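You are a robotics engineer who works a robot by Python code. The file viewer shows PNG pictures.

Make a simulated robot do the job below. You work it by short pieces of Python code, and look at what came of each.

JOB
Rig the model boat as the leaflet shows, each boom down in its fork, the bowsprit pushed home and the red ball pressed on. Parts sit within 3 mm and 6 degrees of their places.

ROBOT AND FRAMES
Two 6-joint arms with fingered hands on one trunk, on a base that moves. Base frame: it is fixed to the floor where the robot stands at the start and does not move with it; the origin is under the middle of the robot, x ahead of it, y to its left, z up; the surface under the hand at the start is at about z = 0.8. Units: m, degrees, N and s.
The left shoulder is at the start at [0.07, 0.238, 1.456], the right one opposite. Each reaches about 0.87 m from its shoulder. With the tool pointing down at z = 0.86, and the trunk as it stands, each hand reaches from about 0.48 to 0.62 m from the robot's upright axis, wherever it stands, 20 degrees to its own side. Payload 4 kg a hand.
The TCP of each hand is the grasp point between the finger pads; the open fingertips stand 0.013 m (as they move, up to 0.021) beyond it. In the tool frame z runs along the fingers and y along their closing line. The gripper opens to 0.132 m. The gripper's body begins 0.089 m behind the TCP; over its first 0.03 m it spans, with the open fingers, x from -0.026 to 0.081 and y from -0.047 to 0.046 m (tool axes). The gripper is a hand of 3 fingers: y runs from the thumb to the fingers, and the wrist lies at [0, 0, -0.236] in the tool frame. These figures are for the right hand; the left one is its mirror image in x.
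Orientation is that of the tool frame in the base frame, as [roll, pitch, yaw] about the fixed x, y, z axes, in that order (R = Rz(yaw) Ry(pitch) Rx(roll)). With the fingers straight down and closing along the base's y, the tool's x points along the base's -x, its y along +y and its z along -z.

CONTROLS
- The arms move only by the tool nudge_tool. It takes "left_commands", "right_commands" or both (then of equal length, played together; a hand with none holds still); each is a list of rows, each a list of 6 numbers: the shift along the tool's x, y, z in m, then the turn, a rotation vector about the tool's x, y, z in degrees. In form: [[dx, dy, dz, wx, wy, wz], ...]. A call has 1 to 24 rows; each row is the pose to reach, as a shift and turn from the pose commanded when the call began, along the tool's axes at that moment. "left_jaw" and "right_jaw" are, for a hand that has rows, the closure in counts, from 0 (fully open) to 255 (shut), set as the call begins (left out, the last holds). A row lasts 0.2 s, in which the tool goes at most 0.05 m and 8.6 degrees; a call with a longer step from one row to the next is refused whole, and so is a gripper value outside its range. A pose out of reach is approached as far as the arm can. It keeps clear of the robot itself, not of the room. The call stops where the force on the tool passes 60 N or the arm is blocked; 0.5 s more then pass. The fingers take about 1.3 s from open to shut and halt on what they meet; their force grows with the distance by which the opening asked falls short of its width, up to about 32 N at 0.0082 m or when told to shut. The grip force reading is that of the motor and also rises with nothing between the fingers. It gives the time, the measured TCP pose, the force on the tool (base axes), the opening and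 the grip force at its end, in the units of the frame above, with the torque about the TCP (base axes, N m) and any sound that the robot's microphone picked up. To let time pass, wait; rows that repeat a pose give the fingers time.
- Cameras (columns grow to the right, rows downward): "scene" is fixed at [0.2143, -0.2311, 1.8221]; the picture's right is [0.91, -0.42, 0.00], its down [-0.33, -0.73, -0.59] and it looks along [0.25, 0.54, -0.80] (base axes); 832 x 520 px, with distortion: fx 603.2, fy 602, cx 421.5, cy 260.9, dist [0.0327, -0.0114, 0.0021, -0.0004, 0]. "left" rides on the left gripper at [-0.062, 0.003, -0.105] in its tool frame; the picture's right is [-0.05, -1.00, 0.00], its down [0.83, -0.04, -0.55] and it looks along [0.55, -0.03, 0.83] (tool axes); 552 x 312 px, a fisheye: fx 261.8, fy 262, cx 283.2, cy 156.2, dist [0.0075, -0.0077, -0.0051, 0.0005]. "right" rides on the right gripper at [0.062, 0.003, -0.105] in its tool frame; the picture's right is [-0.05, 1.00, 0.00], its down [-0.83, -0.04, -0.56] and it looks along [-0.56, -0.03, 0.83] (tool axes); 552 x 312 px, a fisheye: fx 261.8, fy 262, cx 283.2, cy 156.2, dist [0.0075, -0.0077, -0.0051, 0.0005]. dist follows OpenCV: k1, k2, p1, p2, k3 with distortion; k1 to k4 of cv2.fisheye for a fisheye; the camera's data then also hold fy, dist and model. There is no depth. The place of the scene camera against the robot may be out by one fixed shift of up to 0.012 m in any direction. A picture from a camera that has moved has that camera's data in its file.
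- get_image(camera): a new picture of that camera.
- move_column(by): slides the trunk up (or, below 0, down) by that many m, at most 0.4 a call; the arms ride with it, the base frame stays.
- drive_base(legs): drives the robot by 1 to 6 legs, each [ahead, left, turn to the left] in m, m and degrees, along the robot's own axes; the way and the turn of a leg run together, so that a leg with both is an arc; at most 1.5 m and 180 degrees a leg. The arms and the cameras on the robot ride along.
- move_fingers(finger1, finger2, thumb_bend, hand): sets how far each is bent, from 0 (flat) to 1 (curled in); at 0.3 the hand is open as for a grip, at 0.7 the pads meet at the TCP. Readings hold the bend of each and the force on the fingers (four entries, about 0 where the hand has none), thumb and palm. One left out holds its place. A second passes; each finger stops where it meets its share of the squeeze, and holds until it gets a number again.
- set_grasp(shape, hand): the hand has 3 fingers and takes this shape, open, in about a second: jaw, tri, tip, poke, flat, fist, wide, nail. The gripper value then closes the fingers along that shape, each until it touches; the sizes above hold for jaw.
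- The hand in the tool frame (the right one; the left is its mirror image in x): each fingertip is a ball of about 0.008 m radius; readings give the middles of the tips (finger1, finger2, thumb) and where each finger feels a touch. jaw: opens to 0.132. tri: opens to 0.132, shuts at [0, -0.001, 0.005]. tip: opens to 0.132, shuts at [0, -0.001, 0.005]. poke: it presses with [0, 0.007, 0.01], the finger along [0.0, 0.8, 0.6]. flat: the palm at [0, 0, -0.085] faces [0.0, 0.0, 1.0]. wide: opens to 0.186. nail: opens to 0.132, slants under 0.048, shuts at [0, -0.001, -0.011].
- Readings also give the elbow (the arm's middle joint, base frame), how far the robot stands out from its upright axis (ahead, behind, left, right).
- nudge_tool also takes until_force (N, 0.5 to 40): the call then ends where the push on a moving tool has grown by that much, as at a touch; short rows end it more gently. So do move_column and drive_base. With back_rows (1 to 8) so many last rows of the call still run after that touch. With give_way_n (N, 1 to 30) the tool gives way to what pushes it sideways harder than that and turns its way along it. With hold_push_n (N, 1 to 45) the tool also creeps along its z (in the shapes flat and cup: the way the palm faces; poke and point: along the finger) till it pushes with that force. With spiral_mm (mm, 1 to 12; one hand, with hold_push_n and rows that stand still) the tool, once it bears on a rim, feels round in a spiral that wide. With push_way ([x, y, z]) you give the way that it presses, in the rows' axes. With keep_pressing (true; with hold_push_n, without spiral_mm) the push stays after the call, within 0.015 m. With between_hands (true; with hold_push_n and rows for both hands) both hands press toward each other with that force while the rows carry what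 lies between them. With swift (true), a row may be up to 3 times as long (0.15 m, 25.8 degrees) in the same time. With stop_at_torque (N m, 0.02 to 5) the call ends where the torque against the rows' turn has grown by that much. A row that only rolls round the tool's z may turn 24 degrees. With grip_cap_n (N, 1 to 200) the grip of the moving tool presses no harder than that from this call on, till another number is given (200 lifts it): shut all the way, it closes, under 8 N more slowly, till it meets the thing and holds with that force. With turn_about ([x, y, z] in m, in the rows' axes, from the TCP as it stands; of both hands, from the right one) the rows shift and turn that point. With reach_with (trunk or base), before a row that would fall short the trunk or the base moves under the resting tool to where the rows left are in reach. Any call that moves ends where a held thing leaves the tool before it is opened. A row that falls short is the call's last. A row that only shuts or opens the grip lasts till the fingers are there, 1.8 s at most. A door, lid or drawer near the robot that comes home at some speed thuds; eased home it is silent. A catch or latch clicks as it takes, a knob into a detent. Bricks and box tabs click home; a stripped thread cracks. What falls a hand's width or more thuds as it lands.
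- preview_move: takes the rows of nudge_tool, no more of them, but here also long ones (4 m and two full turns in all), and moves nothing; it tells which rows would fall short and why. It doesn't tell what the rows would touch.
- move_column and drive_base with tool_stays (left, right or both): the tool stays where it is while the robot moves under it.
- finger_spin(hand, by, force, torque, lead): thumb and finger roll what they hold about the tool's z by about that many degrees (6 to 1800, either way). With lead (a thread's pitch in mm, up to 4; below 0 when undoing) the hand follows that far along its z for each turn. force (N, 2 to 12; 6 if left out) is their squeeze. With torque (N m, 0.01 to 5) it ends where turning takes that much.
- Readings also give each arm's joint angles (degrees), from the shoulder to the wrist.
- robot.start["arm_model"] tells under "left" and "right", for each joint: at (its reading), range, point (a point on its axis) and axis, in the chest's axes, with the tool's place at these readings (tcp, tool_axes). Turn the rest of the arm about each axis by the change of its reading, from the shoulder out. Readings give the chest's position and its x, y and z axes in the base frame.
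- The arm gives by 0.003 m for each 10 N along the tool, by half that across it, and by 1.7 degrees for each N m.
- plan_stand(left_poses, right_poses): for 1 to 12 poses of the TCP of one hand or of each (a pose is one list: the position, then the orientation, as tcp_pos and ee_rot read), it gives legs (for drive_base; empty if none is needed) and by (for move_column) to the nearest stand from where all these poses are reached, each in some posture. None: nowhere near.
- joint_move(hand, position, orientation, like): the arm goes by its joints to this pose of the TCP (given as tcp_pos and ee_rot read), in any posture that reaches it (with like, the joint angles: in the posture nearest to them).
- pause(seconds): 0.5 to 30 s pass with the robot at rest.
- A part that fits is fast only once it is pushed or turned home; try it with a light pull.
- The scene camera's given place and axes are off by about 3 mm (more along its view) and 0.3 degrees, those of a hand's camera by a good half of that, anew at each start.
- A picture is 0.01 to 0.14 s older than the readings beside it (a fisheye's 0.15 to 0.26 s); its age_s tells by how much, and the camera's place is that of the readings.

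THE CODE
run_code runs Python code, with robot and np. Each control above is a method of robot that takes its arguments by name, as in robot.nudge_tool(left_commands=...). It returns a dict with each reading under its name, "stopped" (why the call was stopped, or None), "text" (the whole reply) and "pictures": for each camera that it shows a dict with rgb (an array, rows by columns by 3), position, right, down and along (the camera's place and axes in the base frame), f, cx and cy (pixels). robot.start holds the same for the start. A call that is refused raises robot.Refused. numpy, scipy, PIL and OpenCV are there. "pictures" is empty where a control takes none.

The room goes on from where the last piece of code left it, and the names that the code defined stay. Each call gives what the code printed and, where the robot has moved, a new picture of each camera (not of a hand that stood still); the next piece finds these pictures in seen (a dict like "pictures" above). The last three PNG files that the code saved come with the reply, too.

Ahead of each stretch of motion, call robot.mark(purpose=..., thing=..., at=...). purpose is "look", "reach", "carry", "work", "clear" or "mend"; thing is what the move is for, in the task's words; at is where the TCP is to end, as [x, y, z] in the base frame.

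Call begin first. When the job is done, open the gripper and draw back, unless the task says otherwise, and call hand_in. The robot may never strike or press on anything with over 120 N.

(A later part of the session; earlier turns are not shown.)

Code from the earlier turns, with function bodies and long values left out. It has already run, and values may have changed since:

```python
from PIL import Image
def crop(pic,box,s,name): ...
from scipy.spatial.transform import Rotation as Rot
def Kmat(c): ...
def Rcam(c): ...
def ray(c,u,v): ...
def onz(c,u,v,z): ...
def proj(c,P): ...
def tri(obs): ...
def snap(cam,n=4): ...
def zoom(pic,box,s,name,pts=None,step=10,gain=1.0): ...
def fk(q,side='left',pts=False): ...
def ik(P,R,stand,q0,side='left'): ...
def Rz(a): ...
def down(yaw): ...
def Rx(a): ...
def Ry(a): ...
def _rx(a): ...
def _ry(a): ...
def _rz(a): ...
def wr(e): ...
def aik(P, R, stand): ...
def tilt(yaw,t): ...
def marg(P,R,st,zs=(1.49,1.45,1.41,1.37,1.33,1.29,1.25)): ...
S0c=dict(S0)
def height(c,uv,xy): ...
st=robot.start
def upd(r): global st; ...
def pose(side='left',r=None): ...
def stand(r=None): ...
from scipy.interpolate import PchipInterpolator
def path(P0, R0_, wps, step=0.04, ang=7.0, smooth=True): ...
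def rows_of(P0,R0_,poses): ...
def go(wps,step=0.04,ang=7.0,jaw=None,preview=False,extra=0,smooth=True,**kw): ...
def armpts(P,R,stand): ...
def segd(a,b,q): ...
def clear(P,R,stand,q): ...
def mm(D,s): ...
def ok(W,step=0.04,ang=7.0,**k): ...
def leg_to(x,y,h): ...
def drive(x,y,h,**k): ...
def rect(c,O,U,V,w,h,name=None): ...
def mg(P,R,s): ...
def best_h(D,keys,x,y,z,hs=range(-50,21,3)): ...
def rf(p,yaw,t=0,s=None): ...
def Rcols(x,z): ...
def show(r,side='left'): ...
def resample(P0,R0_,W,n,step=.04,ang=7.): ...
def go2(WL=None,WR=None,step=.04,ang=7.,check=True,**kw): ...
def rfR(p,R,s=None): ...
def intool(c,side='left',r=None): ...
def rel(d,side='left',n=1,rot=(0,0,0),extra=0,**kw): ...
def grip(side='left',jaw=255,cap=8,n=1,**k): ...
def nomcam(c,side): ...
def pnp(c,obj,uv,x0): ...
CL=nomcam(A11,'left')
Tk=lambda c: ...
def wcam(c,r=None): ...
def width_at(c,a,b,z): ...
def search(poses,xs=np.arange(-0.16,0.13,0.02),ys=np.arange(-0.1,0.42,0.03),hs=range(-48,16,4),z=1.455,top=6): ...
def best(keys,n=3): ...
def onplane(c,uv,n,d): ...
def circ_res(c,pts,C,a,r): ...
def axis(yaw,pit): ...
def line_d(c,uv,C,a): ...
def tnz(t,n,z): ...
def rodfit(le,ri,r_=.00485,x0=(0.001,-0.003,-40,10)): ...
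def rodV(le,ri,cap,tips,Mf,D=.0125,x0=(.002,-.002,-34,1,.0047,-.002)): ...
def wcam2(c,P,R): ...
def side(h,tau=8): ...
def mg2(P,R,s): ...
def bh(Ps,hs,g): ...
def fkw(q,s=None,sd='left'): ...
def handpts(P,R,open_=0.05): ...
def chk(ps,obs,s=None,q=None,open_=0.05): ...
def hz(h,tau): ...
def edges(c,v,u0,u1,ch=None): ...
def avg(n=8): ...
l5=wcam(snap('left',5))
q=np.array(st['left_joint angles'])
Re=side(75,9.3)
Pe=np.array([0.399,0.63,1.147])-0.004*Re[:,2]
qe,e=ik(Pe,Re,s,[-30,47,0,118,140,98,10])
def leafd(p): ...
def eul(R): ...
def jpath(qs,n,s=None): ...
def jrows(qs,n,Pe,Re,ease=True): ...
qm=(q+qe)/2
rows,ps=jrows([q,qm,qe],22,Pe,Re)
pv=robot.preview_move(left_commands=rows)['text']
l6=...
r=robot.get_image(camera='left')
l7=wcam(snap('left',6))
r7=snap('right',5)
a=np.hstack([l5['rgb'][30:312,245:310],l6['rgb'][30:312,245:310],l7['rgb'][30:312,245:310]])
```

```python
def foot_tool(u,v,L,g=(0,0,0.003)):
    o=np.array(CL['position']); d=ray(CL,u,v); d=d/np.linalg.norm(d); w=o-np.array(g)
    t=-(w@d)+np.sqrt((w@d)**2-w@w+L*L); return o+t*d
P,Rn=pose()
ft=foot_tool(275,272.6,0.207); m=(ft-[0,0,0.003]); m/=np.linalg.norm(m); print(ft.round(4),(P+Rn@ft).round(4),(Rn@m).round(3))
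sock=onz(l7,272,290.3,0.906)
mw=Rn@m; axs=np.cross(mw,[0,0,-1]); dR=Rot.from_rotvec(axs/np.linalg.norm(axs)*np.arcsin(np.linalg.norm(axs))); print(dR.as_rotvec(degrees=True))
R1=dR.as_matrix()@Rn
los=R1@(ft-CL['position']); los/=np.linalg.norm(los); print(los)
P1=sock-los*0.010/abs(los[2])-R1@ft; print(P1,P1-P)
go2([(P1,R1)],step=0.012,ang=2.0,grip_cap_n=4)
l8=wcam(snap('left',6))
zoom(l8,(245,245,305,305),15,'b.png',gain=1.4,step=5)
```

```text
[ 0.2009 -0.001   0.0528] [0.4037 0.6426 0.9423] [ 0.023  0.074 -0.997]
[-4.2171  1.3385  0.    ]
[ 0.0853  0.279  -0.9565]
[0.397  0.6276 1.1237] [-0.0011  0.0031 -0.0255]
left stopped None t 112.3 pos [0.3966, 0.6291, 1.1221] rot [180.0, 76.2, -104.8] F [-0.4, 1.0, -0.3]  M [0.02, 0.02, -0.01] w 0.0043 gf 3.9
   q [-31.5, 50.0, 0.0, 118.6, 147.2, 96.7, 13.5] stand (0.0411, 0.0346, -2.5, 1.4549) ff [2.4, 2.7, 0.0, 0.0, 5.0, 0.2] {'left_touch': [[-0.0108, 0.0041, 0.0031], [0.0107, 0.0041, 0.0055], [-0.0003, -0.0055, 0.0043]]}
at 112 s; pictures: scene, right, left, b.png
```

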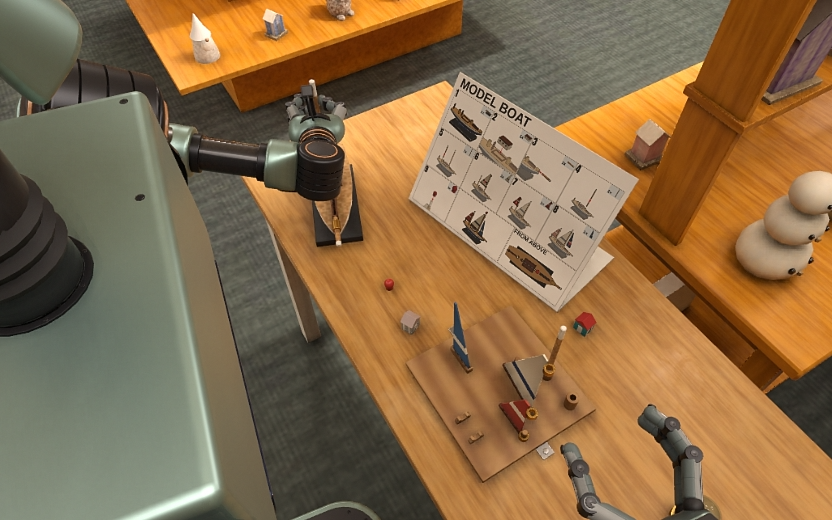

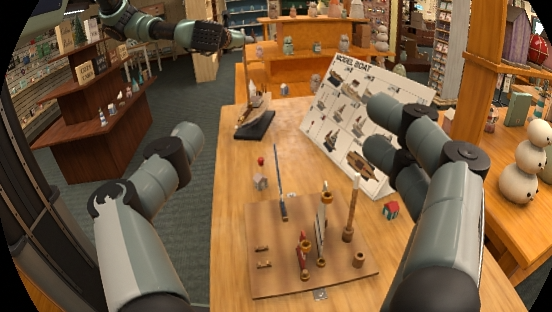

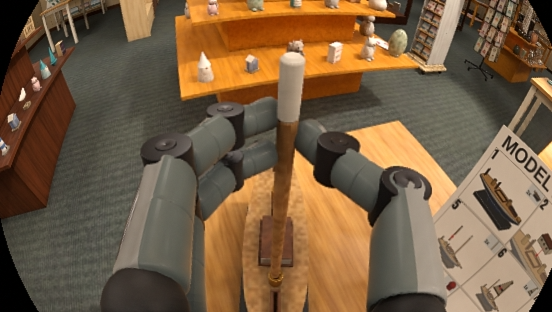

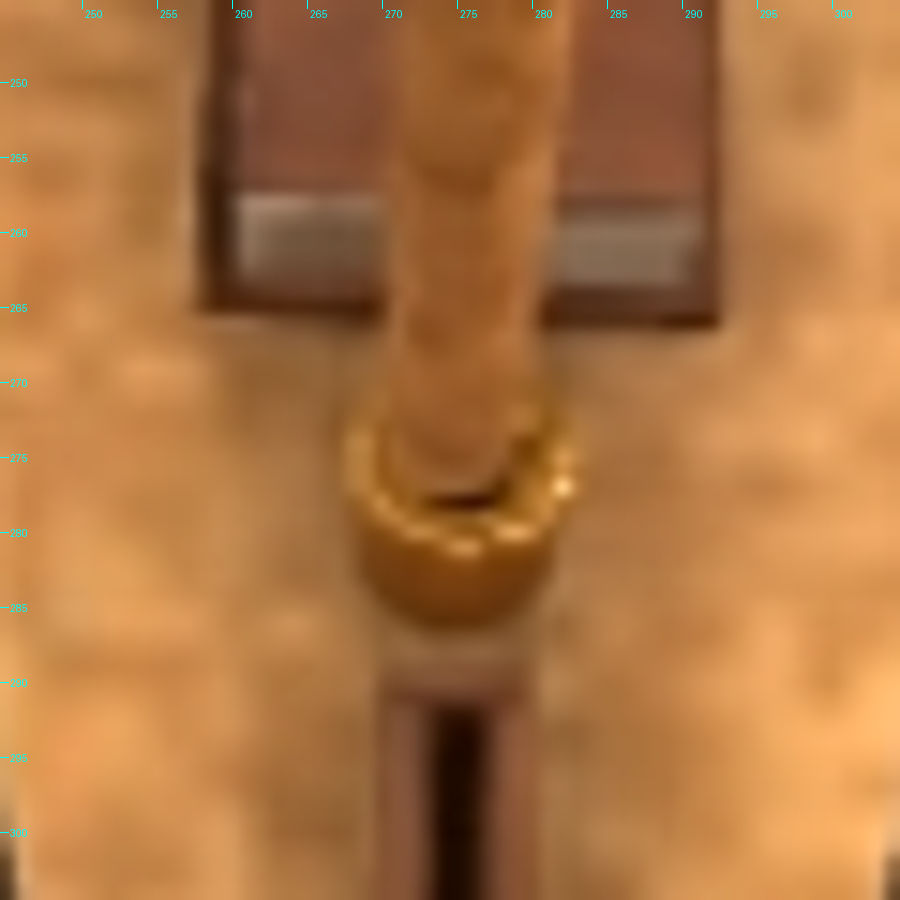

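```python
def relw(dw,n=1,side='left',**kw):
    P,Rn=pose(side); return rel(Rn.T@np.array(dw,float),side,n=n,**kw)
P,Rn=pose()
relw(np.array([0,0,-0.024])-0.0006*Rn[:,1],n=6,until_force=2.5)
l9=wcam(snap('left',6))
zoom(l9,(245,235,305,295),15,'b.png',gain=1.4,step=5)
```

```text
left stopped stopped in row 3 (left hand): the force on the tool changed by as much as was asked; the commanded pose now lies on the row's line, as far along as the tool got t 113.4 pos [0.3963, 0.6285, 1.1169] rot [180.0, 76.2, -104.9] F [-0.3, 0.7, 0.4]  M [0.04, 0.02, -0.03] w 0.0032 gf 4.2
   q [-31.2, 48.4, 0.0, 117.7, 145.9, 95.5, 13.0] stand (0.0411, 0.0346, -2.5, 1.4544) ff [0.0, 0.0, 0.1, 0.0, 0.0, 0.0] {}
at 114 s; pictures: scene, right, left, b.png
```

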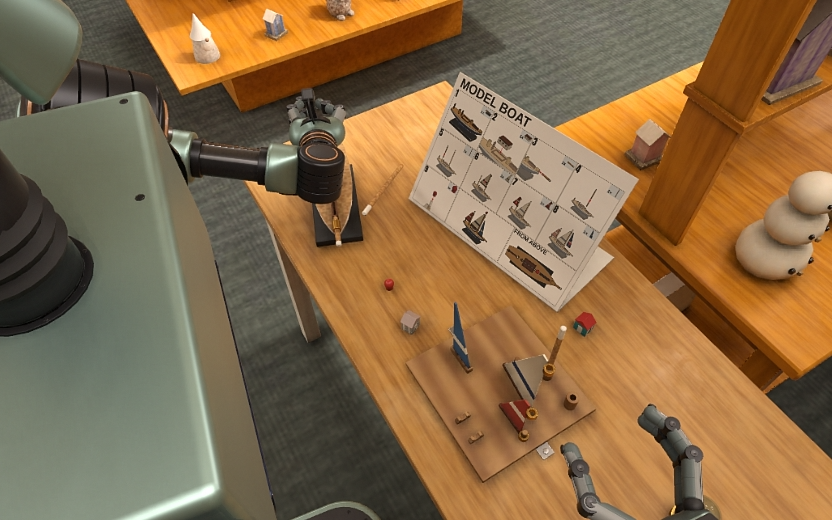

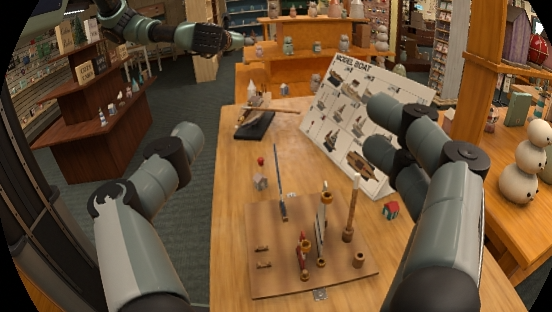

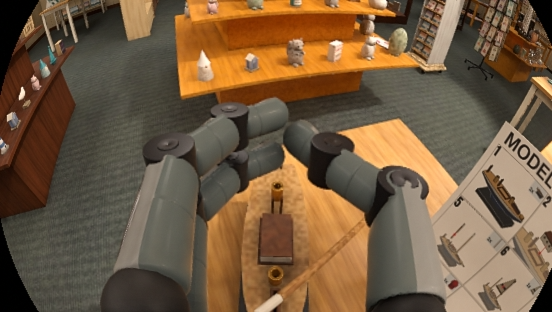

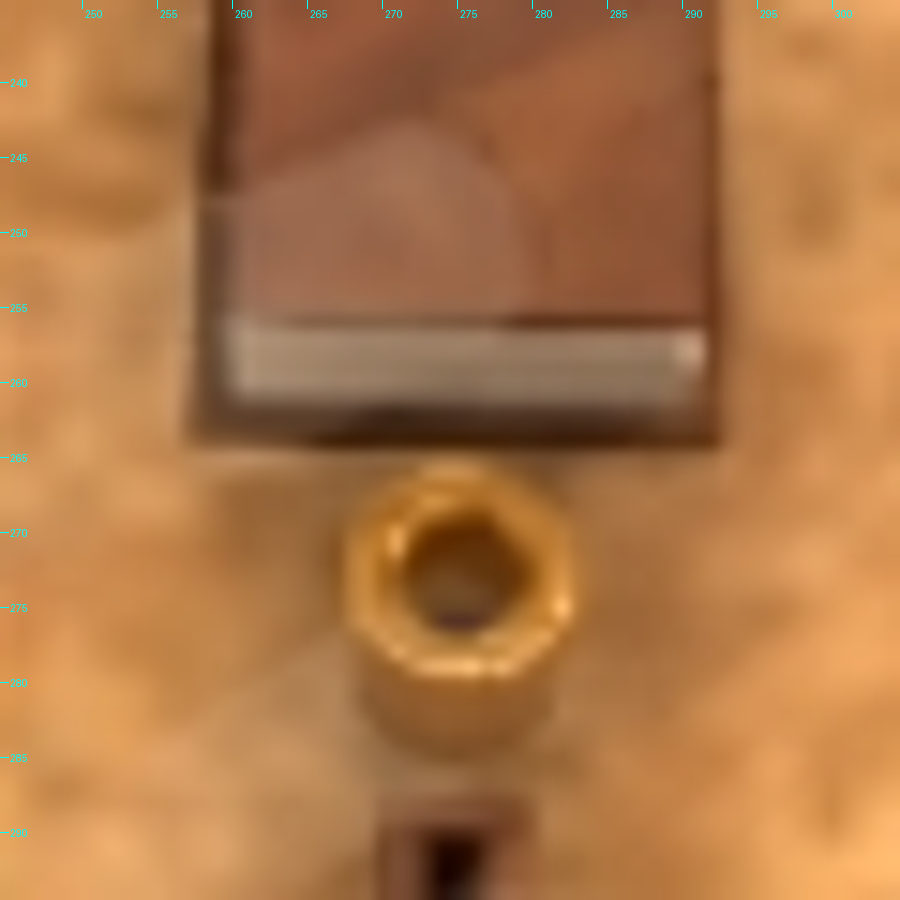

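```python
import time
time.sleep(2.5)
scA=snap('scene',1); time.sleep(0.5); scB=snap('scene',4); lA=wcam(snap('left',4)); rA=snap('right',3)
print(np.abs(scA['rgb'].astype(int)-scB['rgb']).max())
zoom(scB,(230,60,530,330),4,'a.png',gain=1.2,step=20)
Image.fromarray(lA['rgb']).resize((1104,624),Image.BICUBIC).save('b.png')
zoom(rA,(200,50,400,220),5,'c.png',gain=1.2,step=20)
```

```text
5
at 114 s; pictures: a.png, b.png, c.png
```

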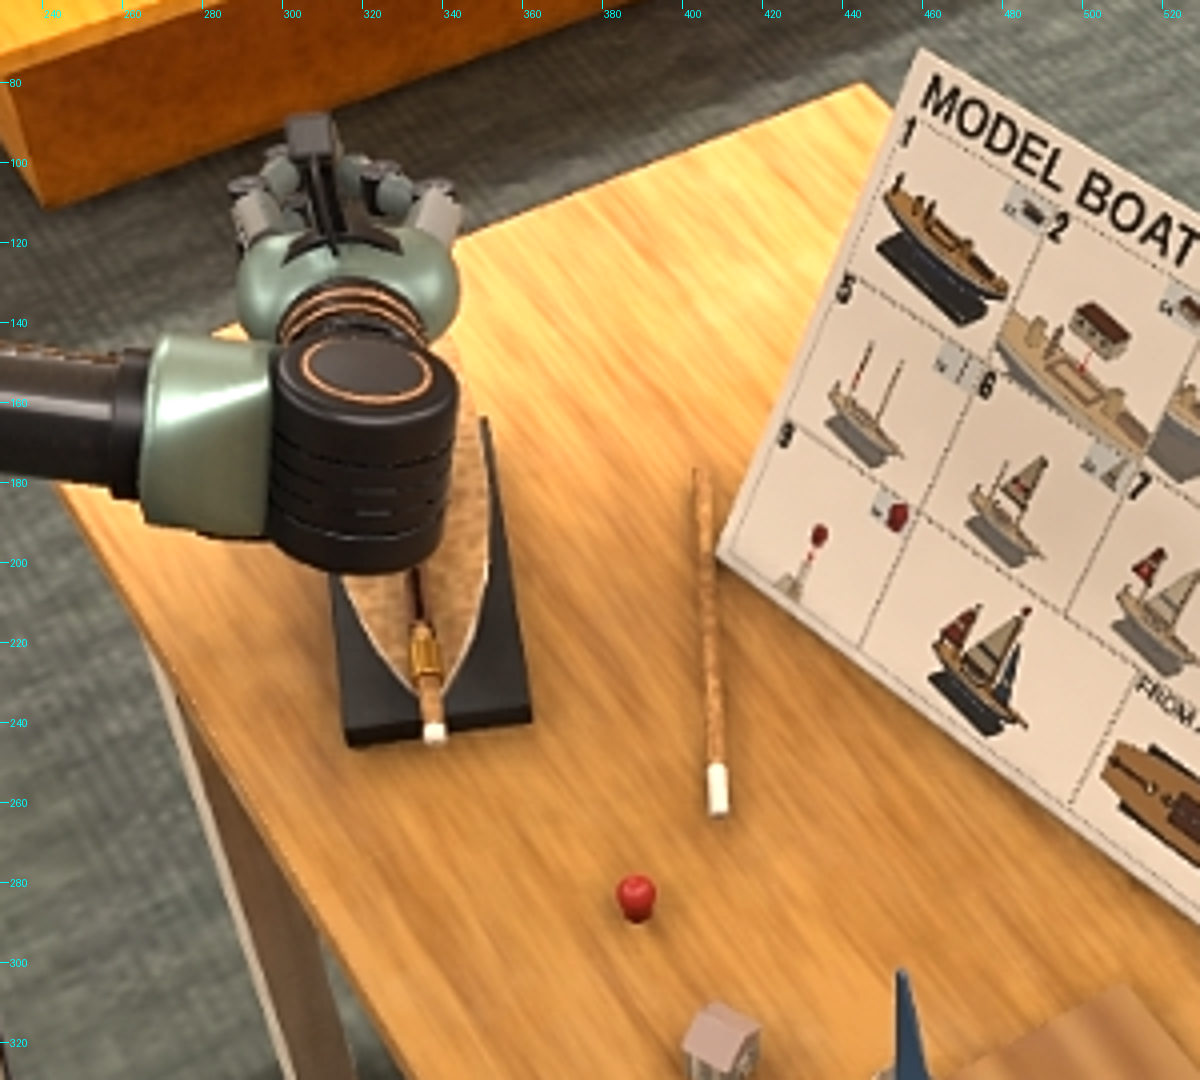

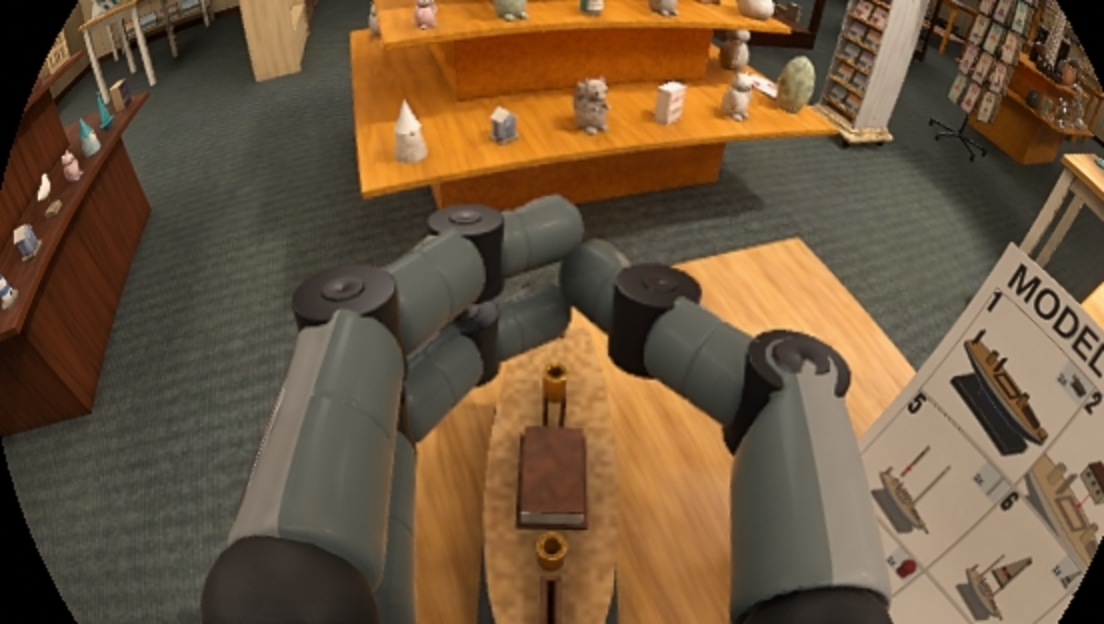

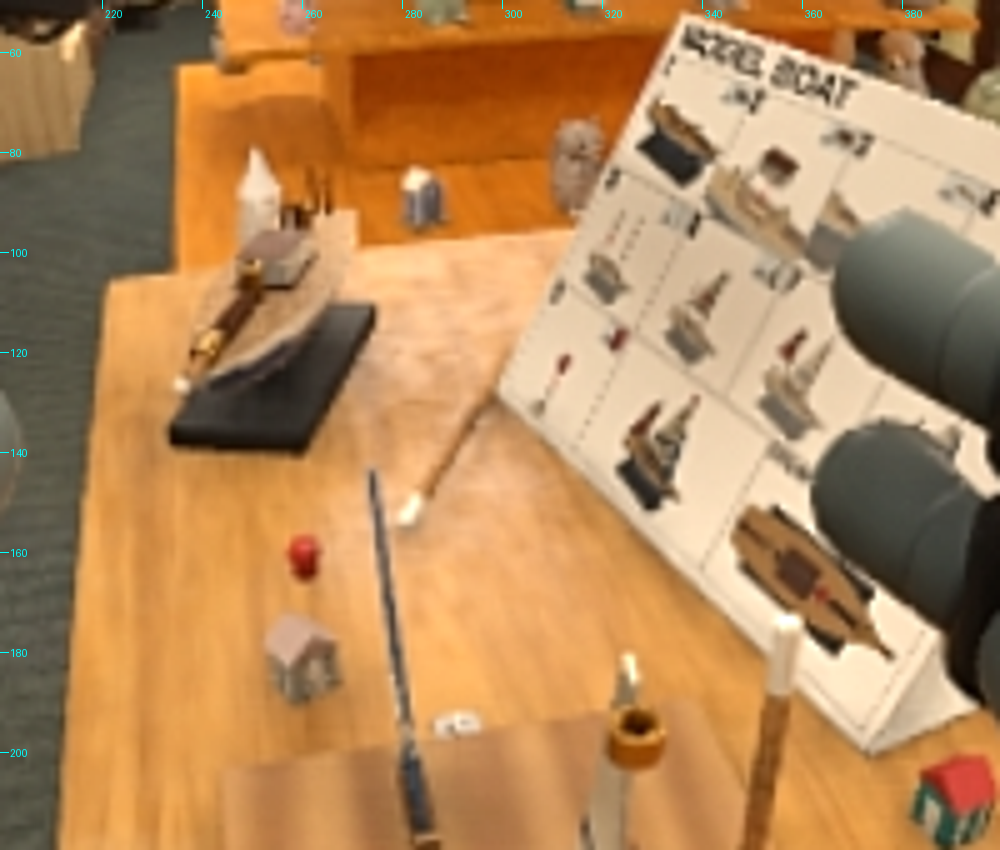

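```python
def S(u,v,z): return onz(S0c,u,v,z)
cap=S(409,263,0.805); foot=S(405,177,0.805); print(cap,foot,np.linalg.norm(cap-foot),np.degrees(np.arctan2(*(foot-cap)[1::-1])))
print('leaflet corner',S(409,197,0.8),S(557,310,0.8),'stand corners',S(362,239,0.80),S(351,164,0.812),S(316,245,0.80),'ball',S(388.5,288,0.803),'socket',S(330.5,184.7,0.906))
print(tri([(S0c,409,263),(rA,280,154)]),tri([(S0c,409,197),(rA,299,128.5)]),tri([(S0c,388.5,282.5),(rA,260.3,159)]))
print(onz(rA,280,154,0.805),onz(rA,299,128.5,0.8))
s=stand(); q=np.array(st['left_joint angles'])
d=(foot-cap)/np.linalg.norm(foot-cap); yaw=np.degrees(np.arctan2(d[1],d[0]))
G=foot-0.125*d
for z in (0.95,0.815):
    print(ik(np.array([G[0],G[1],z]),down(yaw),s,[-10,40,0,60,88,-41,-10]),aik(np.array([G[0],G[1],z]),down(yaw),s))
```

```text
[0.4934 0.4609 0.805 ] [0.5859 0.6932 0.805 ] 0.2500106584958548 68.28842340442908
leaflet corner [0.5706 0.6358 0.8   ] [0.7151 0.2365 0.8   ] stand corners [0.4284 0.5656 0.8   ] [0.4844 0.7788 0.812 ] [0.3328 0.5912 0.8   ] ball [0.4306 0.4219 0.803 ] socket [0.3984 0.6456 0.906 ]
(array([0.4904, 0.4584, 0.8064]), [array([-0.9,  1. ]), array([ 0.7, -0.5])]) (array([0.5671, 0.636 , 0.7968]), [array([-1.4,  1.4]), array([ 1. , -0.7])]) (array([0.4312, 0.4253, 0.8149]), [array([-0.6,  0.8]), array([ 0.6, -0.4])])
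[0.488  0.4579 0.805 ] [0.5622 0.6254 0.8   ]
(array([ 21.7857,  39.1632,   0.    ,  56.8365,  36.0635, -85.3497, -39.4974]), np.float64(1.4854695309966375e-14)) (21.65322437187548, 39.253948598199116, 57.253278811740124, 85.47101855993664, 21.126639405870062)
(array([ 37.7214,  29.2616,   0.    ,  10.7606,  27.5021, -50.5543, -54.5135]), np.float64(0.1066499887506144)) None
at 114 s; pictures: none, as the robot has not moved
```

```python
G=np.array([0.536,0.574,0.81])
for cz in (1.41,1.39,1.37):
    s2=(*s[:3],cz); print(cz)
    for z in (0.92,0.806): print('  pick',z,ik(np.array([G[0],G[1],z]),down(68),s2,[20,40,0,60,36,-85,-40])[0].round(),np.round(aik(np.array([G[0],G[1],z]),down(68),s2) or 0))
    for h in (75,60):
      for z in (1.06,1.0): 
        qq,e=ik(np.array([0.398,0.632,z]),side(h,0),s2,qe); print('  place',h,z,qq.round(),round(e,3))
```

```text
1.41
  pick 0.92 [ 20.  41.   0.  62.  38. -88. -38.] [20. 41. 62. 88. 23.]
  pick 0.806 [ 35.  31.   0.  22.  28. -64. -52.] [34. 31. 23. 65.  4.]
  place 75 1.06 [-26.  33.   0. 105. 119.  86.  13.] 0.0
  place 75 1.0 [-21.  25.   0.  92. 111.  79.  20.] 0.0
  place 60 1.06 [-38.  43.   0. 109. 120.  77.  24.] 0.0
  place 60 1.0 [-32.  32.   0.  96. 109.  69.  28.] 0.0
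1.39
  pick 0.92 [ 19.  42.   0.  65.  40. -90. -36.] [19. 42. 65. 90. 25.]
  pick 0.806 [ 29.  33.   0.  35.  30. -71. -48.] [28. 33. 36. 71. 10.]
  place 75 1.06 [-27.  36.   0. 109. 122.  89.  11.] 0.0
  place 75 1.0 [-23.  28.   0.  97. 114.  81.  17.] 0.0
  place 60 1.06 [-41.  48.   0. 113. 124.  82.  24.] 0.0
  place 60 1.0 [-34.  35.   0. 101. 112.  71.  26.] 0.0
1.37
  pick 0.92 [ 19.  44.   0.  68.  41. -93. -35.] [19. 44. 68. 93. 22.]
  pick 0.806 [ 25.  35.   0.  43.  32. -76. -45.] [25. 35. 44. 76. 14.]
  place 75 1.06 [-28.  40.   0. 112. 125.  92.  10.] 0.0
  place 75 1.0 [-24.  30.   0. 101. 116.  83.  15.] 0.0
  place 60 1.06 [-43.  54.   0. 117. 129.  86.  25.] 0.0
  place 60 1.0 [-36.  38.   0. 105. 116.  74.  25.] 0.0
at 114 s; pictures: none, as the robot has not moved
```

```python
Pp=np.array([0.533,0.574,0.985]); Rp=down(68)
qp,e=ik(Pp,Rp,s,[20,42,0,62,38,-88,-38]); print(qp.round(),e)
def leafd2(p):
    p=np.array(p); a=(p[0]-0.567)*0.939+(p[1]-0.634)*0.345; b=-(p[0]-0.567)*0.345+(p[1]-0.634)*0.939; z=p[2]-0.8
    L=np.hypot(0.15,0.264); t=np.clip((a*0.15+z*0.264)/L,0,L); bb=np.clip(b,-0.43,0)
    return np.linalg.norm([a-t*0.15/L,z-t*0.264/L,b-bb])
qm=(q+qp)/2; qm[0]=-12; qm[1]=48; qm[3]=105; qm[5]=-5
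rows,ps=jrows([q,qm,qp],24,Pp,Rp)
for Pq,Rq in ps[::2]:
    hp=handpts(Pq,Rq,0.03); print(Pq.round(3),Rq[:,2].round(2),'minz',hp[:,2].min().round(3),'leaf',round(min(leafd2(p) for p in hp),3))
a=np.array([[0]*6]+rows); print(np.linalg.norm(np.diff(a[:,:3],axis=0),axis=1).max(), max(np.degrees(Rot.from_matrix(ps[i][1].T@ps[i+1][1]).magnitude()) for i in range(len(ps)-1)))
```

```text
[ 18.  43.   0.  66.  40. -90. -36.] 1.0138386445877273e-11
[0.396 0.628 1.117] [ 0.25  0.94 -0.24] minz 1.087 leaf 0.255
[0.462 0.61  1.142] [ 0.49  0.86 -0.16] minz 1.111 leaf 0.22
[0.526 0.576 1.174] [ 0.72  0.7  -0.04] minz 1.144 leaf 0.198
[0.58  0.527 1.204] [0.88 0.46 0.06] minz 1.156 leaf 0.188
[0.619 0.47  1.221] [0.98 0.18 0.11] minz 1.155 leaf 0.186
[0.642 0.418 1.215] [ 0.99 -0.09  0.06] minz 1.144 leaf 0.18
[0.652 0.383 1.187] [ 0.95 -0.3  -0.09] minz 1.114 leaf 0.167
[0.654 0.379 1.142] [ 0.87 -0.38 -0.31] minz 1.08 leaf 0.145
[0.648 0.408 1.089] [ 0.75 -0.35 -0.56] minz 1.046 leaf 0.115
[0.631 0.456 1.042] [ 0.6  -0.25 -0.76] minz 1.007 leaf 0.087
[0.603 0.506 1.009] [ 0.4  -0.14 -0.9 ] minz 0.98 leaf 0.073
[0.568 0.546 0.991] [ 0.2  -0.05 -0.98] minz 0.97 leaf 0.075
[0.533 0.574 0.985] [ 0. -0. -1.] minz 0.972 leaf 0.09
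0.040127524287751265 10.93255357485321
at 114 s; pictures: none, as the robot has not moved
```

```python
def jrows(qs,n,Pe,Re,step=0.045,ang=8.2):
    qs=np.array(qs,float); f=PchipInterpolator(np.linspace(0,1,len(qs)),qs)
    P0,R0=pose(); A=fkw(f(0)); B=fkw(f(1))
    d0=P0-A[0]; d1=Pe-B[0]; w0=Rot.from_matrix(R0@A[1].T).as_rotvec(); w1=Rot.from_matrix(Re@B[1].T).as_rotvec()
    def g(t):
        p,R=fkw(f(t)); return (p+d0*(1-t)+d1*t,Rot.from_rotvec(w0*(1-t)+w1*t).as_matrix()@R)
    tf=np.linspace(0,1,121); pf=[g(t) for t in tf]
    u=np.r_[0,np.cumsum([max(np.linalg.norm(pf[i+1][0]-pf[i][0])/step,np.degrees(Rot.from_matrix(pf[i][1].T@pf[i+1][1]).magnitude())/ang) for i in range(120)])]
    print('rows needed',round(u[-1],1))
    if n is None: n=int(np.ceil(u[-1]))
    out=[g(t) for t in np.interp(np.linspace(0,u[-1],n+1),u,tf)]
    return rows_of(P0,R0,out[1:]),out
robot.mark(purpose='mend',thing='long mast',at=[0.536,0.574,0.81])
r=upd(robot.set_grasp(shape='nail',hand='left')); print(r['left_fingertips'],r['left_width'],r['left_bend'])
q=np.array(st['left_joint angles'])
rows,ps=jrows([q,qm,qp],24,Pp,Rp)
mx=max(np.degrees(Rot.from_matrix(ps[i][1].T@ps[i+1][1]).magnitude()) for i in range(24)); print(mx)
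pv=robot.preview_move(left_commands=rows)['text']; print(pv)
if 'every row' in pv:
    r=upd(robot.nudge_tool(left_commands=rows,left_jaw=205,grip_cap_n=200,**({'swift':True} if mx>8.5 else {}))); show(r); print(r['left_fingertips'],r['left_bend'])
    m1=wcam(snap('left',5))
    Image.fromarray(m1['rgb']).resize((1380,780),Image.BICUBIC).save('a.png')
```

```text
[[-0.012, 0.0661, 0.008], [0.0118, 0.0664, 0.0078], [-0.0004, -0.0717, 0.0045]] 0.1212 [0.35, 0.34, 0.33]
rows needed 26.3
8.970376856783698
left hand would fall short: row 23 (row 23: joint 6 at its end (1 is at the shoulder); short by 0.022 m and 211.0 degrees; another posture of the arm reaches the last pose; with reach_with the robot looks for a place from which the rows are in reach)
left fingertips at the last pose, as now bent (base frame): [[0.593, 0.537, 0.977], [0.602, 0.559, 0.977], [0.466, 0.601, 0.979]]
at 115 s; pictures: scene, right, left
```

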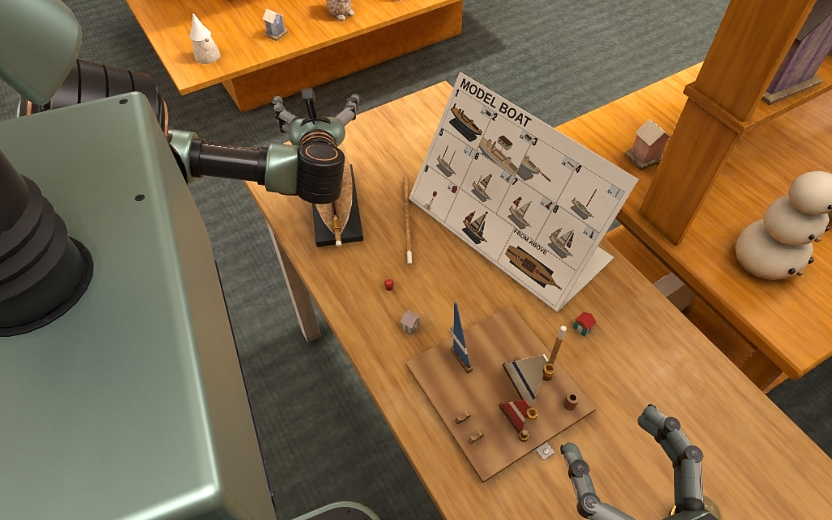

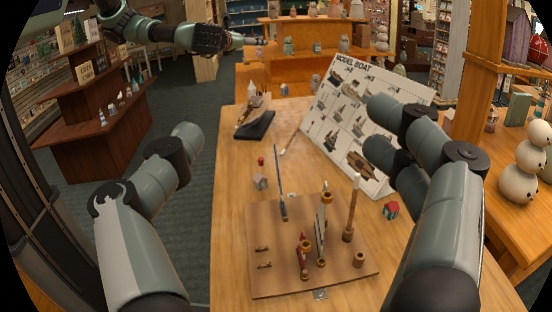

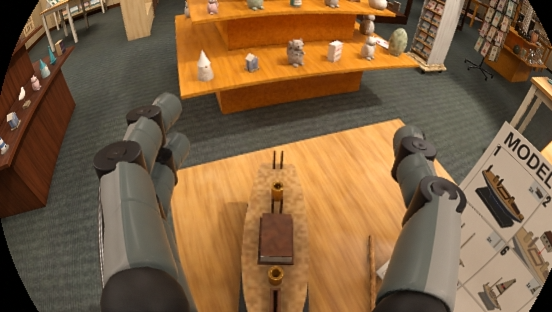

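```python
rows,ps=jrows([q,qm,qp],27,Pp,Rp)
pv=robot.preview_move(left_commands=rows[:21])['text']; print(pv)
if 'every row' in pv:
    r=upd(robot.nudge_tool(left_commands=rows[:21],left_jaw=205,grip_cap_n=200)); show(r); print(r['left_fingertips'],r['left_bend'])
    m0=wcam(snap('left',4))
    rows2=rows_of(*pose(),ps[22:])
    pv=robot.preview_move(left_commands=rows2)['text']; print(pv)
    if 'every row' in pv:
        r=upd(robot.nudge_tool(left_commands=rows2)); show(r); print(r['left_fingertips'],r['left_bend'])
        m1=wcam(snap('left',5))
        Image.fromarray(m1['rgb']).resize((1380,780),Image.BICUBIC).save('a.png')
```

```text
rows needed 26.3
every row is in reach
left fingertips at the last pose, as now bent (base frame): [[0.687, 0.408, 1.108], [0.695, 0.43, 1.106], [0.593, 0.447, 1.002]]
left stopped None t 119.9 pos [0.6405, 0.4377, 1.0573] rot [133.5, 4.3, 69.6] F [0.9, -0.8, -0.1]  M [-0.02, 0.01, 0.0] w 0.0265 gf 0.0
   q [0.7, 47.3, 0.0, 90.0, 68.4, -48.1, -23.9] stand (0.0411, 0.0346, -2.5, 1.4541) ff [0.0, 0.0, 0.0, 0.0, 0.1, 0.0] {}
[[-0.0123, 0.0209, -0.0108], [0.0118, 0.0208, -0.0109], [0.0003, -0.0224, -0.0126]] [0.67, 0.67, 0.51]
every row is in reach
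left fingertips at the last pose, as now bent (base frame): [[0.546, 0.551, 0.998], [0.555, 0.573, 0.998], [0.511, 0.578, 0.999]]
left stopped None t 121.6 pos [0.5318, 0.5717, 0.9851] rot [179.9, 0.3, 68.5] F [-0.2, -0.9, -0.1]  M [0.01, 0.0, 0.0] w 0.0265 gf 0.2
   q [16.1, 44.3, 0.0, 68.4, 42.3, -90.3, -33.6] stand (0.0411, 0.0346, -2.5, 1.4541) ff [0.0, 0.0, 0.0, 0.0, 0.1, 0.1] {}
[[-0.0123, 0.0209, -0.0108], [0.0118, 0.0208, -0.0109], [0.0003, -0.0224, -0.0126]] [0.67, 0.67, 0.51]
at 122 s; pictures: scene, right, left, a.png
```

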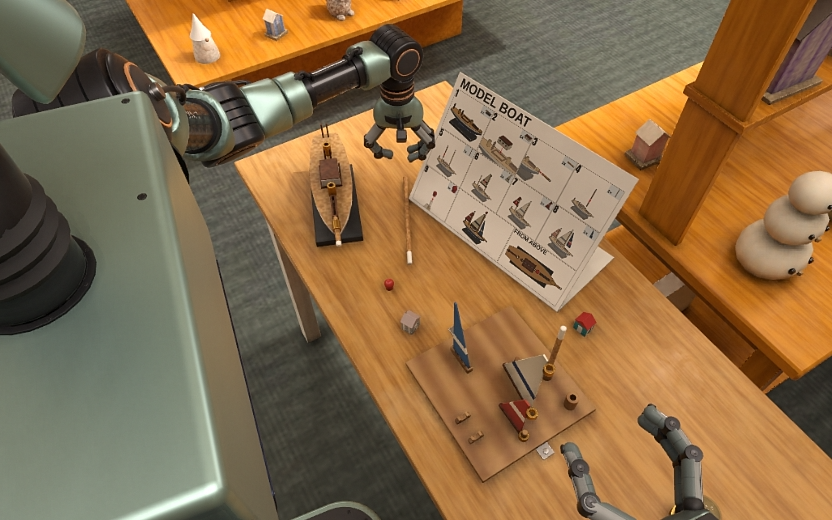

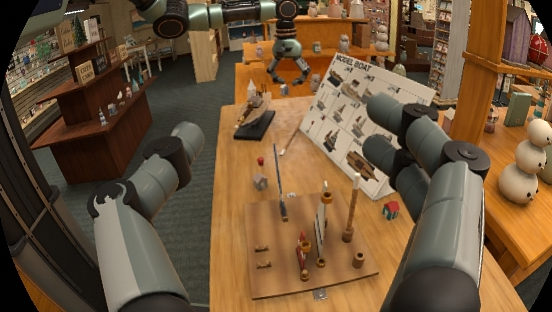

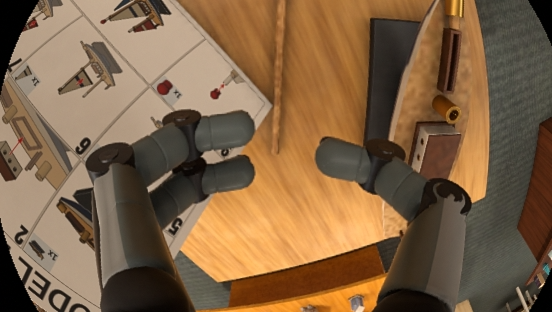

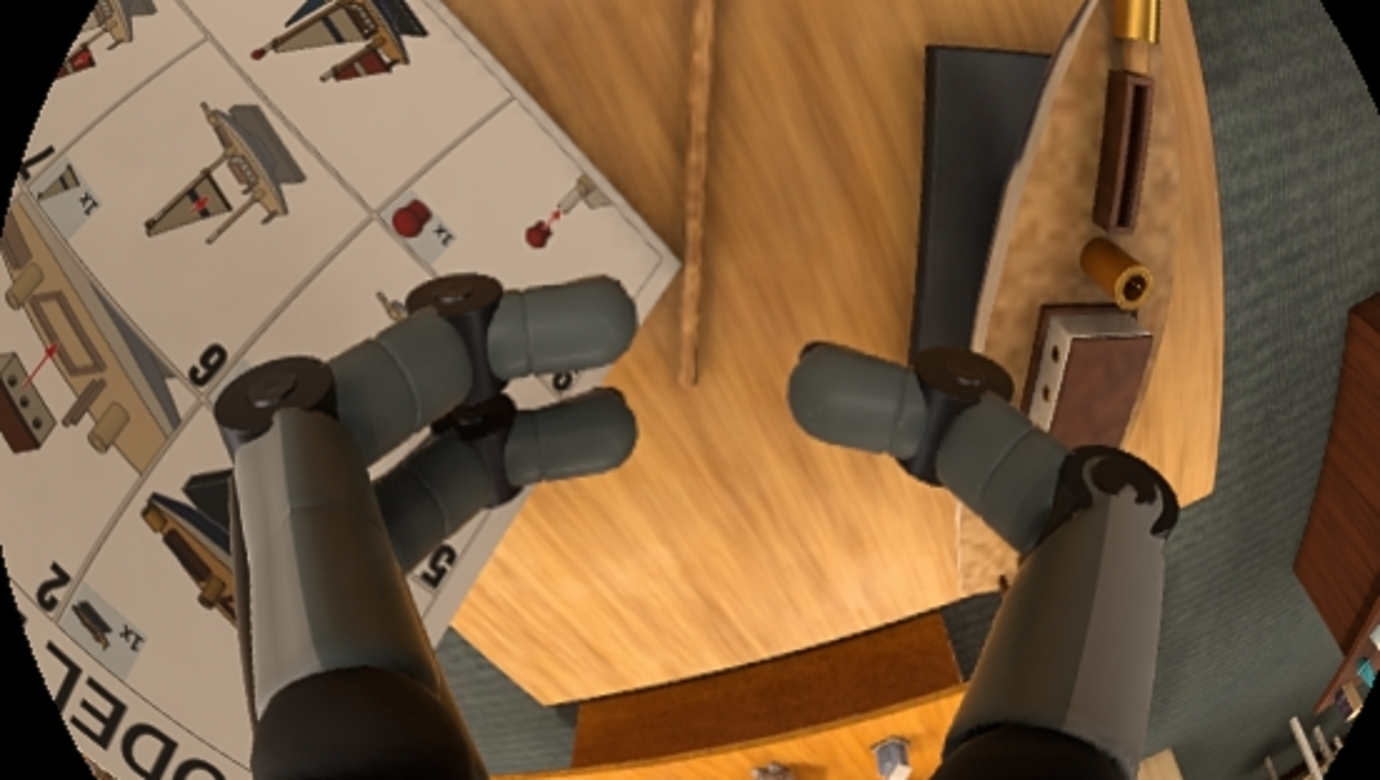

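```python
zoom(m1,(200,0,360,200),6,'a.png',gain=1.3)
def toolx(u,v,x):
    o=np.array(CL['position']); d=ray(CL,u,v); return o+d*(x-o[0])/d[0]
for nm,uv in (('k1 centre',(110,155)),('k1 out',(86,163)),('k2 centre',(181,116)),('k2 out',(163,117)),('k2 low',(185,109))): print(nm,toolx(*uv,-0.0235).round(4))
for z in (0.80,0.805):
    print([onz(m1,*uv,z).round(4) for uv in ((281.3,2),(277.5,80),(275,152))])
c0=onz(m1,272.5,105.5,0.80); c1=onz(m1,180,2,0.80); print(c0,c1,np.degrees(np.arctan2(*(c1-c0)[1::-1])))
```

```text
k1 centre [-0.0235  0.0521 -0.0503]
k1 out [-0.0235  0.0586 -0.055 ]
k2 centre [-0.0235  0.0378 -0.0243]
k2 out [-0.0235  0.0445 -0.0252]
k2 low [-0.0235  0.0384 -0.0182]
[array([0.5148, 0.5112, 0.8   ]), array([0.547 , 0.5938, 0.8   ]), array([0.5818, 0.6847, 0.8   ])]
[array([0.5148, 0.5113, 0.805 ]), array([0.5464, 0.5924, 0.805 ]), array([0.5806, 0.6817, 0.805 ])]
[0.563  0.6219 0.8   ] [0.6169 0.468  0.8   ] -70.66442176846014
at 122 s; pictures: a.png
```

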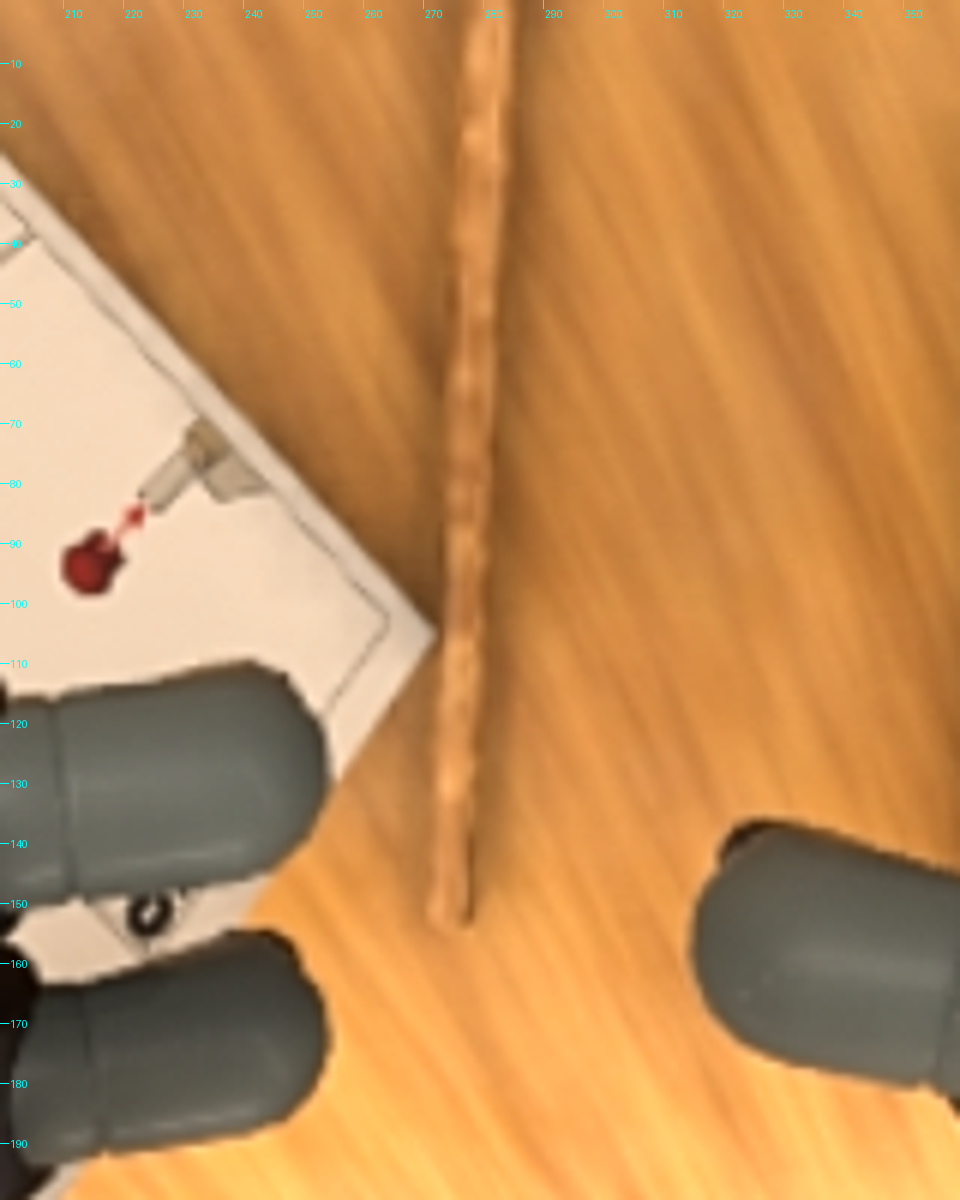

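```python
r=upd(robot.move_column(by=-0.085)); show(r)
dm=np.array([np.cos(np.radians(68.9)),np.sin(np.radians(68.9)),0]); G=np.array([0.5806,0.6817,0.805])-0.135*dm
go2([(np.array([G[0],G[1],0.828]),down(68.9))],step=0.03)
m2=wcam(snap('left',5))
Image.fromarray(m2['rgb']).resize((1380,780),Image.BICUBIC).save('a.png')
```

```text
left stopped None t 123.2 pos [0.5308, 0.5704, 0.901] rot [179.9, 0.1, 68.5] F [0.4, 0.9, 0.0]  M [0.02, -0.02, -0.02] w 0.0265 gf 0.0
   q [16.1, 44.2, 0.0, 68.6, 42.2, -90.4, -33.5] stand (0.0411, 0.0346, -2.5, 1.3716) ff [0.0, 0.0, 0.0, 0.0, 0.0, 0.0] {}
left stopped None t 124.3 pos [0.5345, 0.5561, 0.8245] rot [-180.0, 0.0, 68.5] F [-0.4, -0.2, -0.1]  M [0.02, 0.0, 0.02] w 0.0265 gf 0.1
   q [19.0, 36.3, 0.0, 56.1, 34.4, -81.0, -38.2] stand (0.0411, 0.0346, -2.5, 1.3716) ff [0.0, 0.1, 0.0, 0.0, 0.0, 0.0] {}
at 124 s; pictures: scene, right, left, a.png
```

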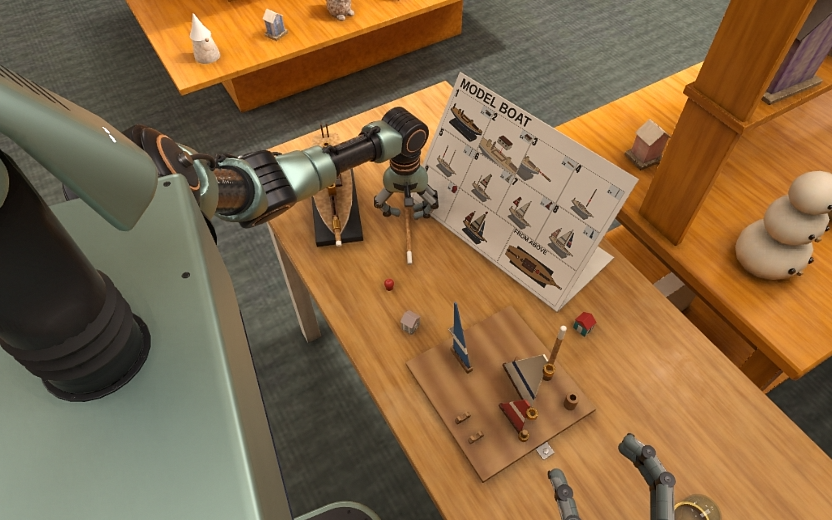

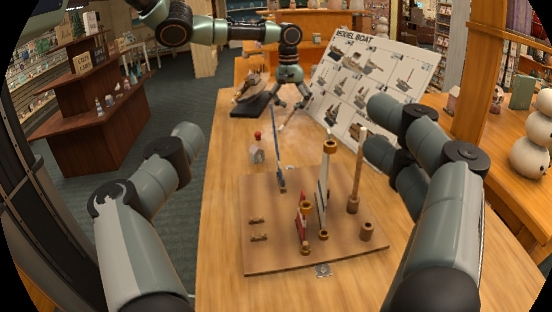

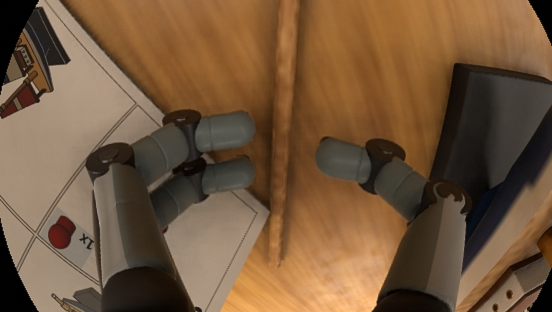

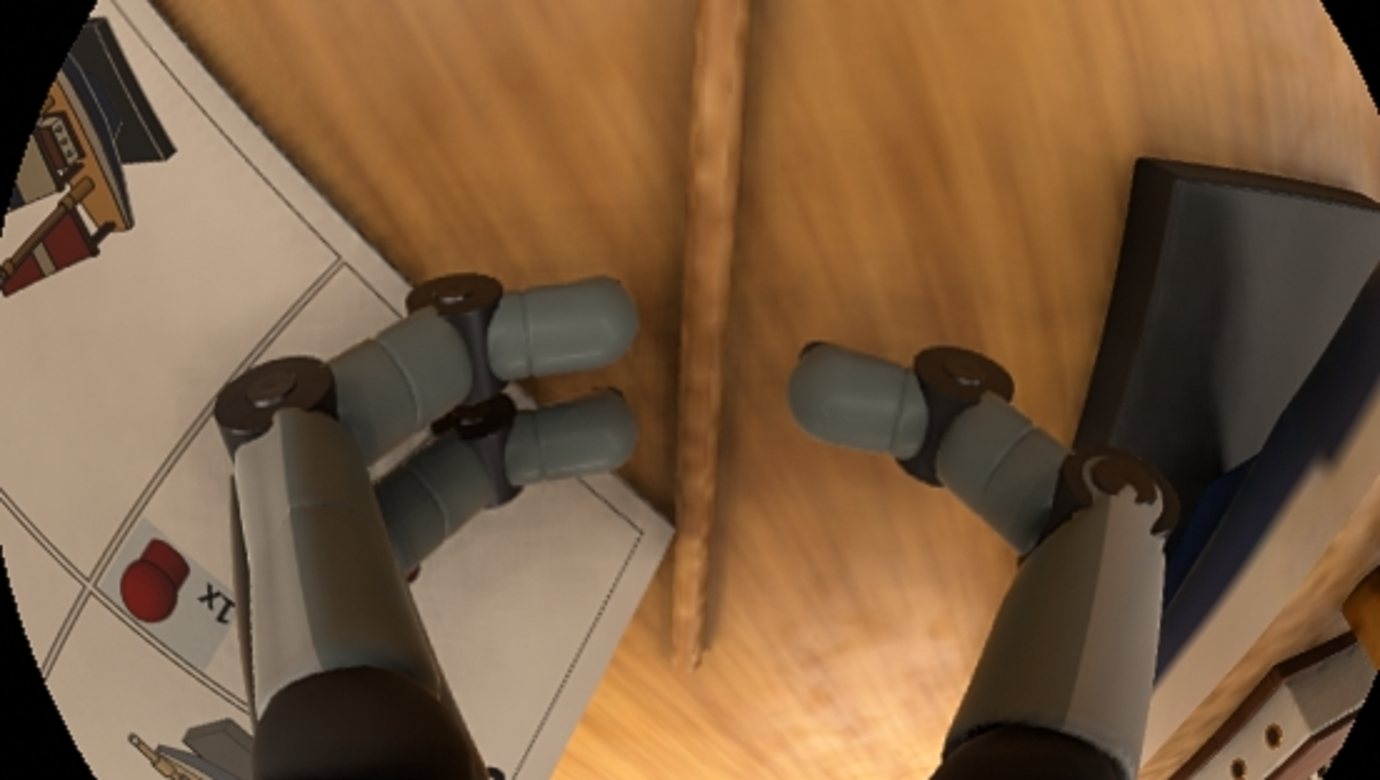

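```python
P,Rn=pose()
for uv in ((289,2),(284.5,80),(280,150),(277.5,210),(274.7,265)):
    p=onz(m2,*uv,0.805); print(uv,(Rn.T@(p-P)).round(4))
print(tri([(m1,275,152.5),(m2,274.7,266)]),tri([(m1,272.5,105.5),(m2,270,211.5)]))
zoom(m2,(230,0,350,290),4,'a.png',gain=1.5,pts=proj(CL,np.array([[x,-0.0007,0.0195] for x in np.arange(-0.06,0.14,0.02)])))
```

```text
(289, 2) [-0.0618  0.0013  0.0195]
(284.5, 80) [-0.0239  0.0012  0.0195]
(280, 150) [0.0166 0.0015 0.0195]
(277.5, 210) [0.064  0.0009 0.0195]
(274.7, 265) [0.1323 0.0007 0.0195]
(array([0.5829, 0.6824, 0.8041]), [array([-1.5, -0. ]), array([ 2.2, -0. ])]) (array([0.5649, 0.6218, 0.7986]), [array([-1.5, -0. ]), array([2.6, 0. ])])
at 124 s; pictures: a.png
```

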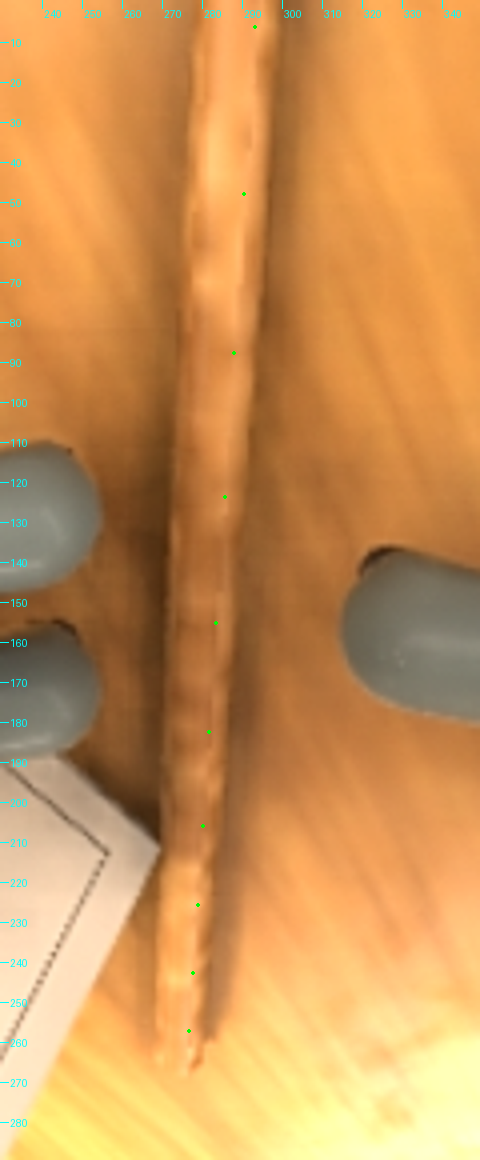

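```python
rows=[[0,0.001,z,0,0,0] for z in (0.005,0.01,0.015,0.018,0.020,0.0215,0.023,0.0245,0.026,0.0275,0.029,0.0305,0.032)]
r=upd(robot.nudge_tool(left_commands=rows,until_force=3)); show(r); print(r['left_fingertips'])
m3=wcam(snap('left',4))
zoom(m3,(80,40,480,300),3.3,'a.png',gain=1.5)
```

```text
left stopped stopped in row 13 (left hand): the force on the tool changed by as much as was asked; the commanded pose now lies on the row's line, as far along as the tool got t 127.6 pos [0.5337, 0.5555, 0.7962] rot [-179.8, 0.0, 68.5] F [-0.2, 0.7, 2.7]  M [-0.01, 0.01, 0.03] w 0.0256 gf 0.1
   q [21.3, 34.0, 0.0, 48.8, 32.3, -76.3, -41.0] stand (0.0411, 0.0346, -2.5, 1.3703) ff [0.9, 0.8, 0.0, 0.0, 1.0, 0.0] {'left_touch': [[-0.0124, 0.0164, -0.0034], [0.0094, 0.0168, -0.0035], [0.0008, -0.0227, -0.0029]]}
[[-0.0123, 0.0209, -0.0108], [0.0118, 0.0208, -0.0109], [0.0003, -0.0224, -0.0126]]
at 128 s; pictures: scene, right, left, a.png
```

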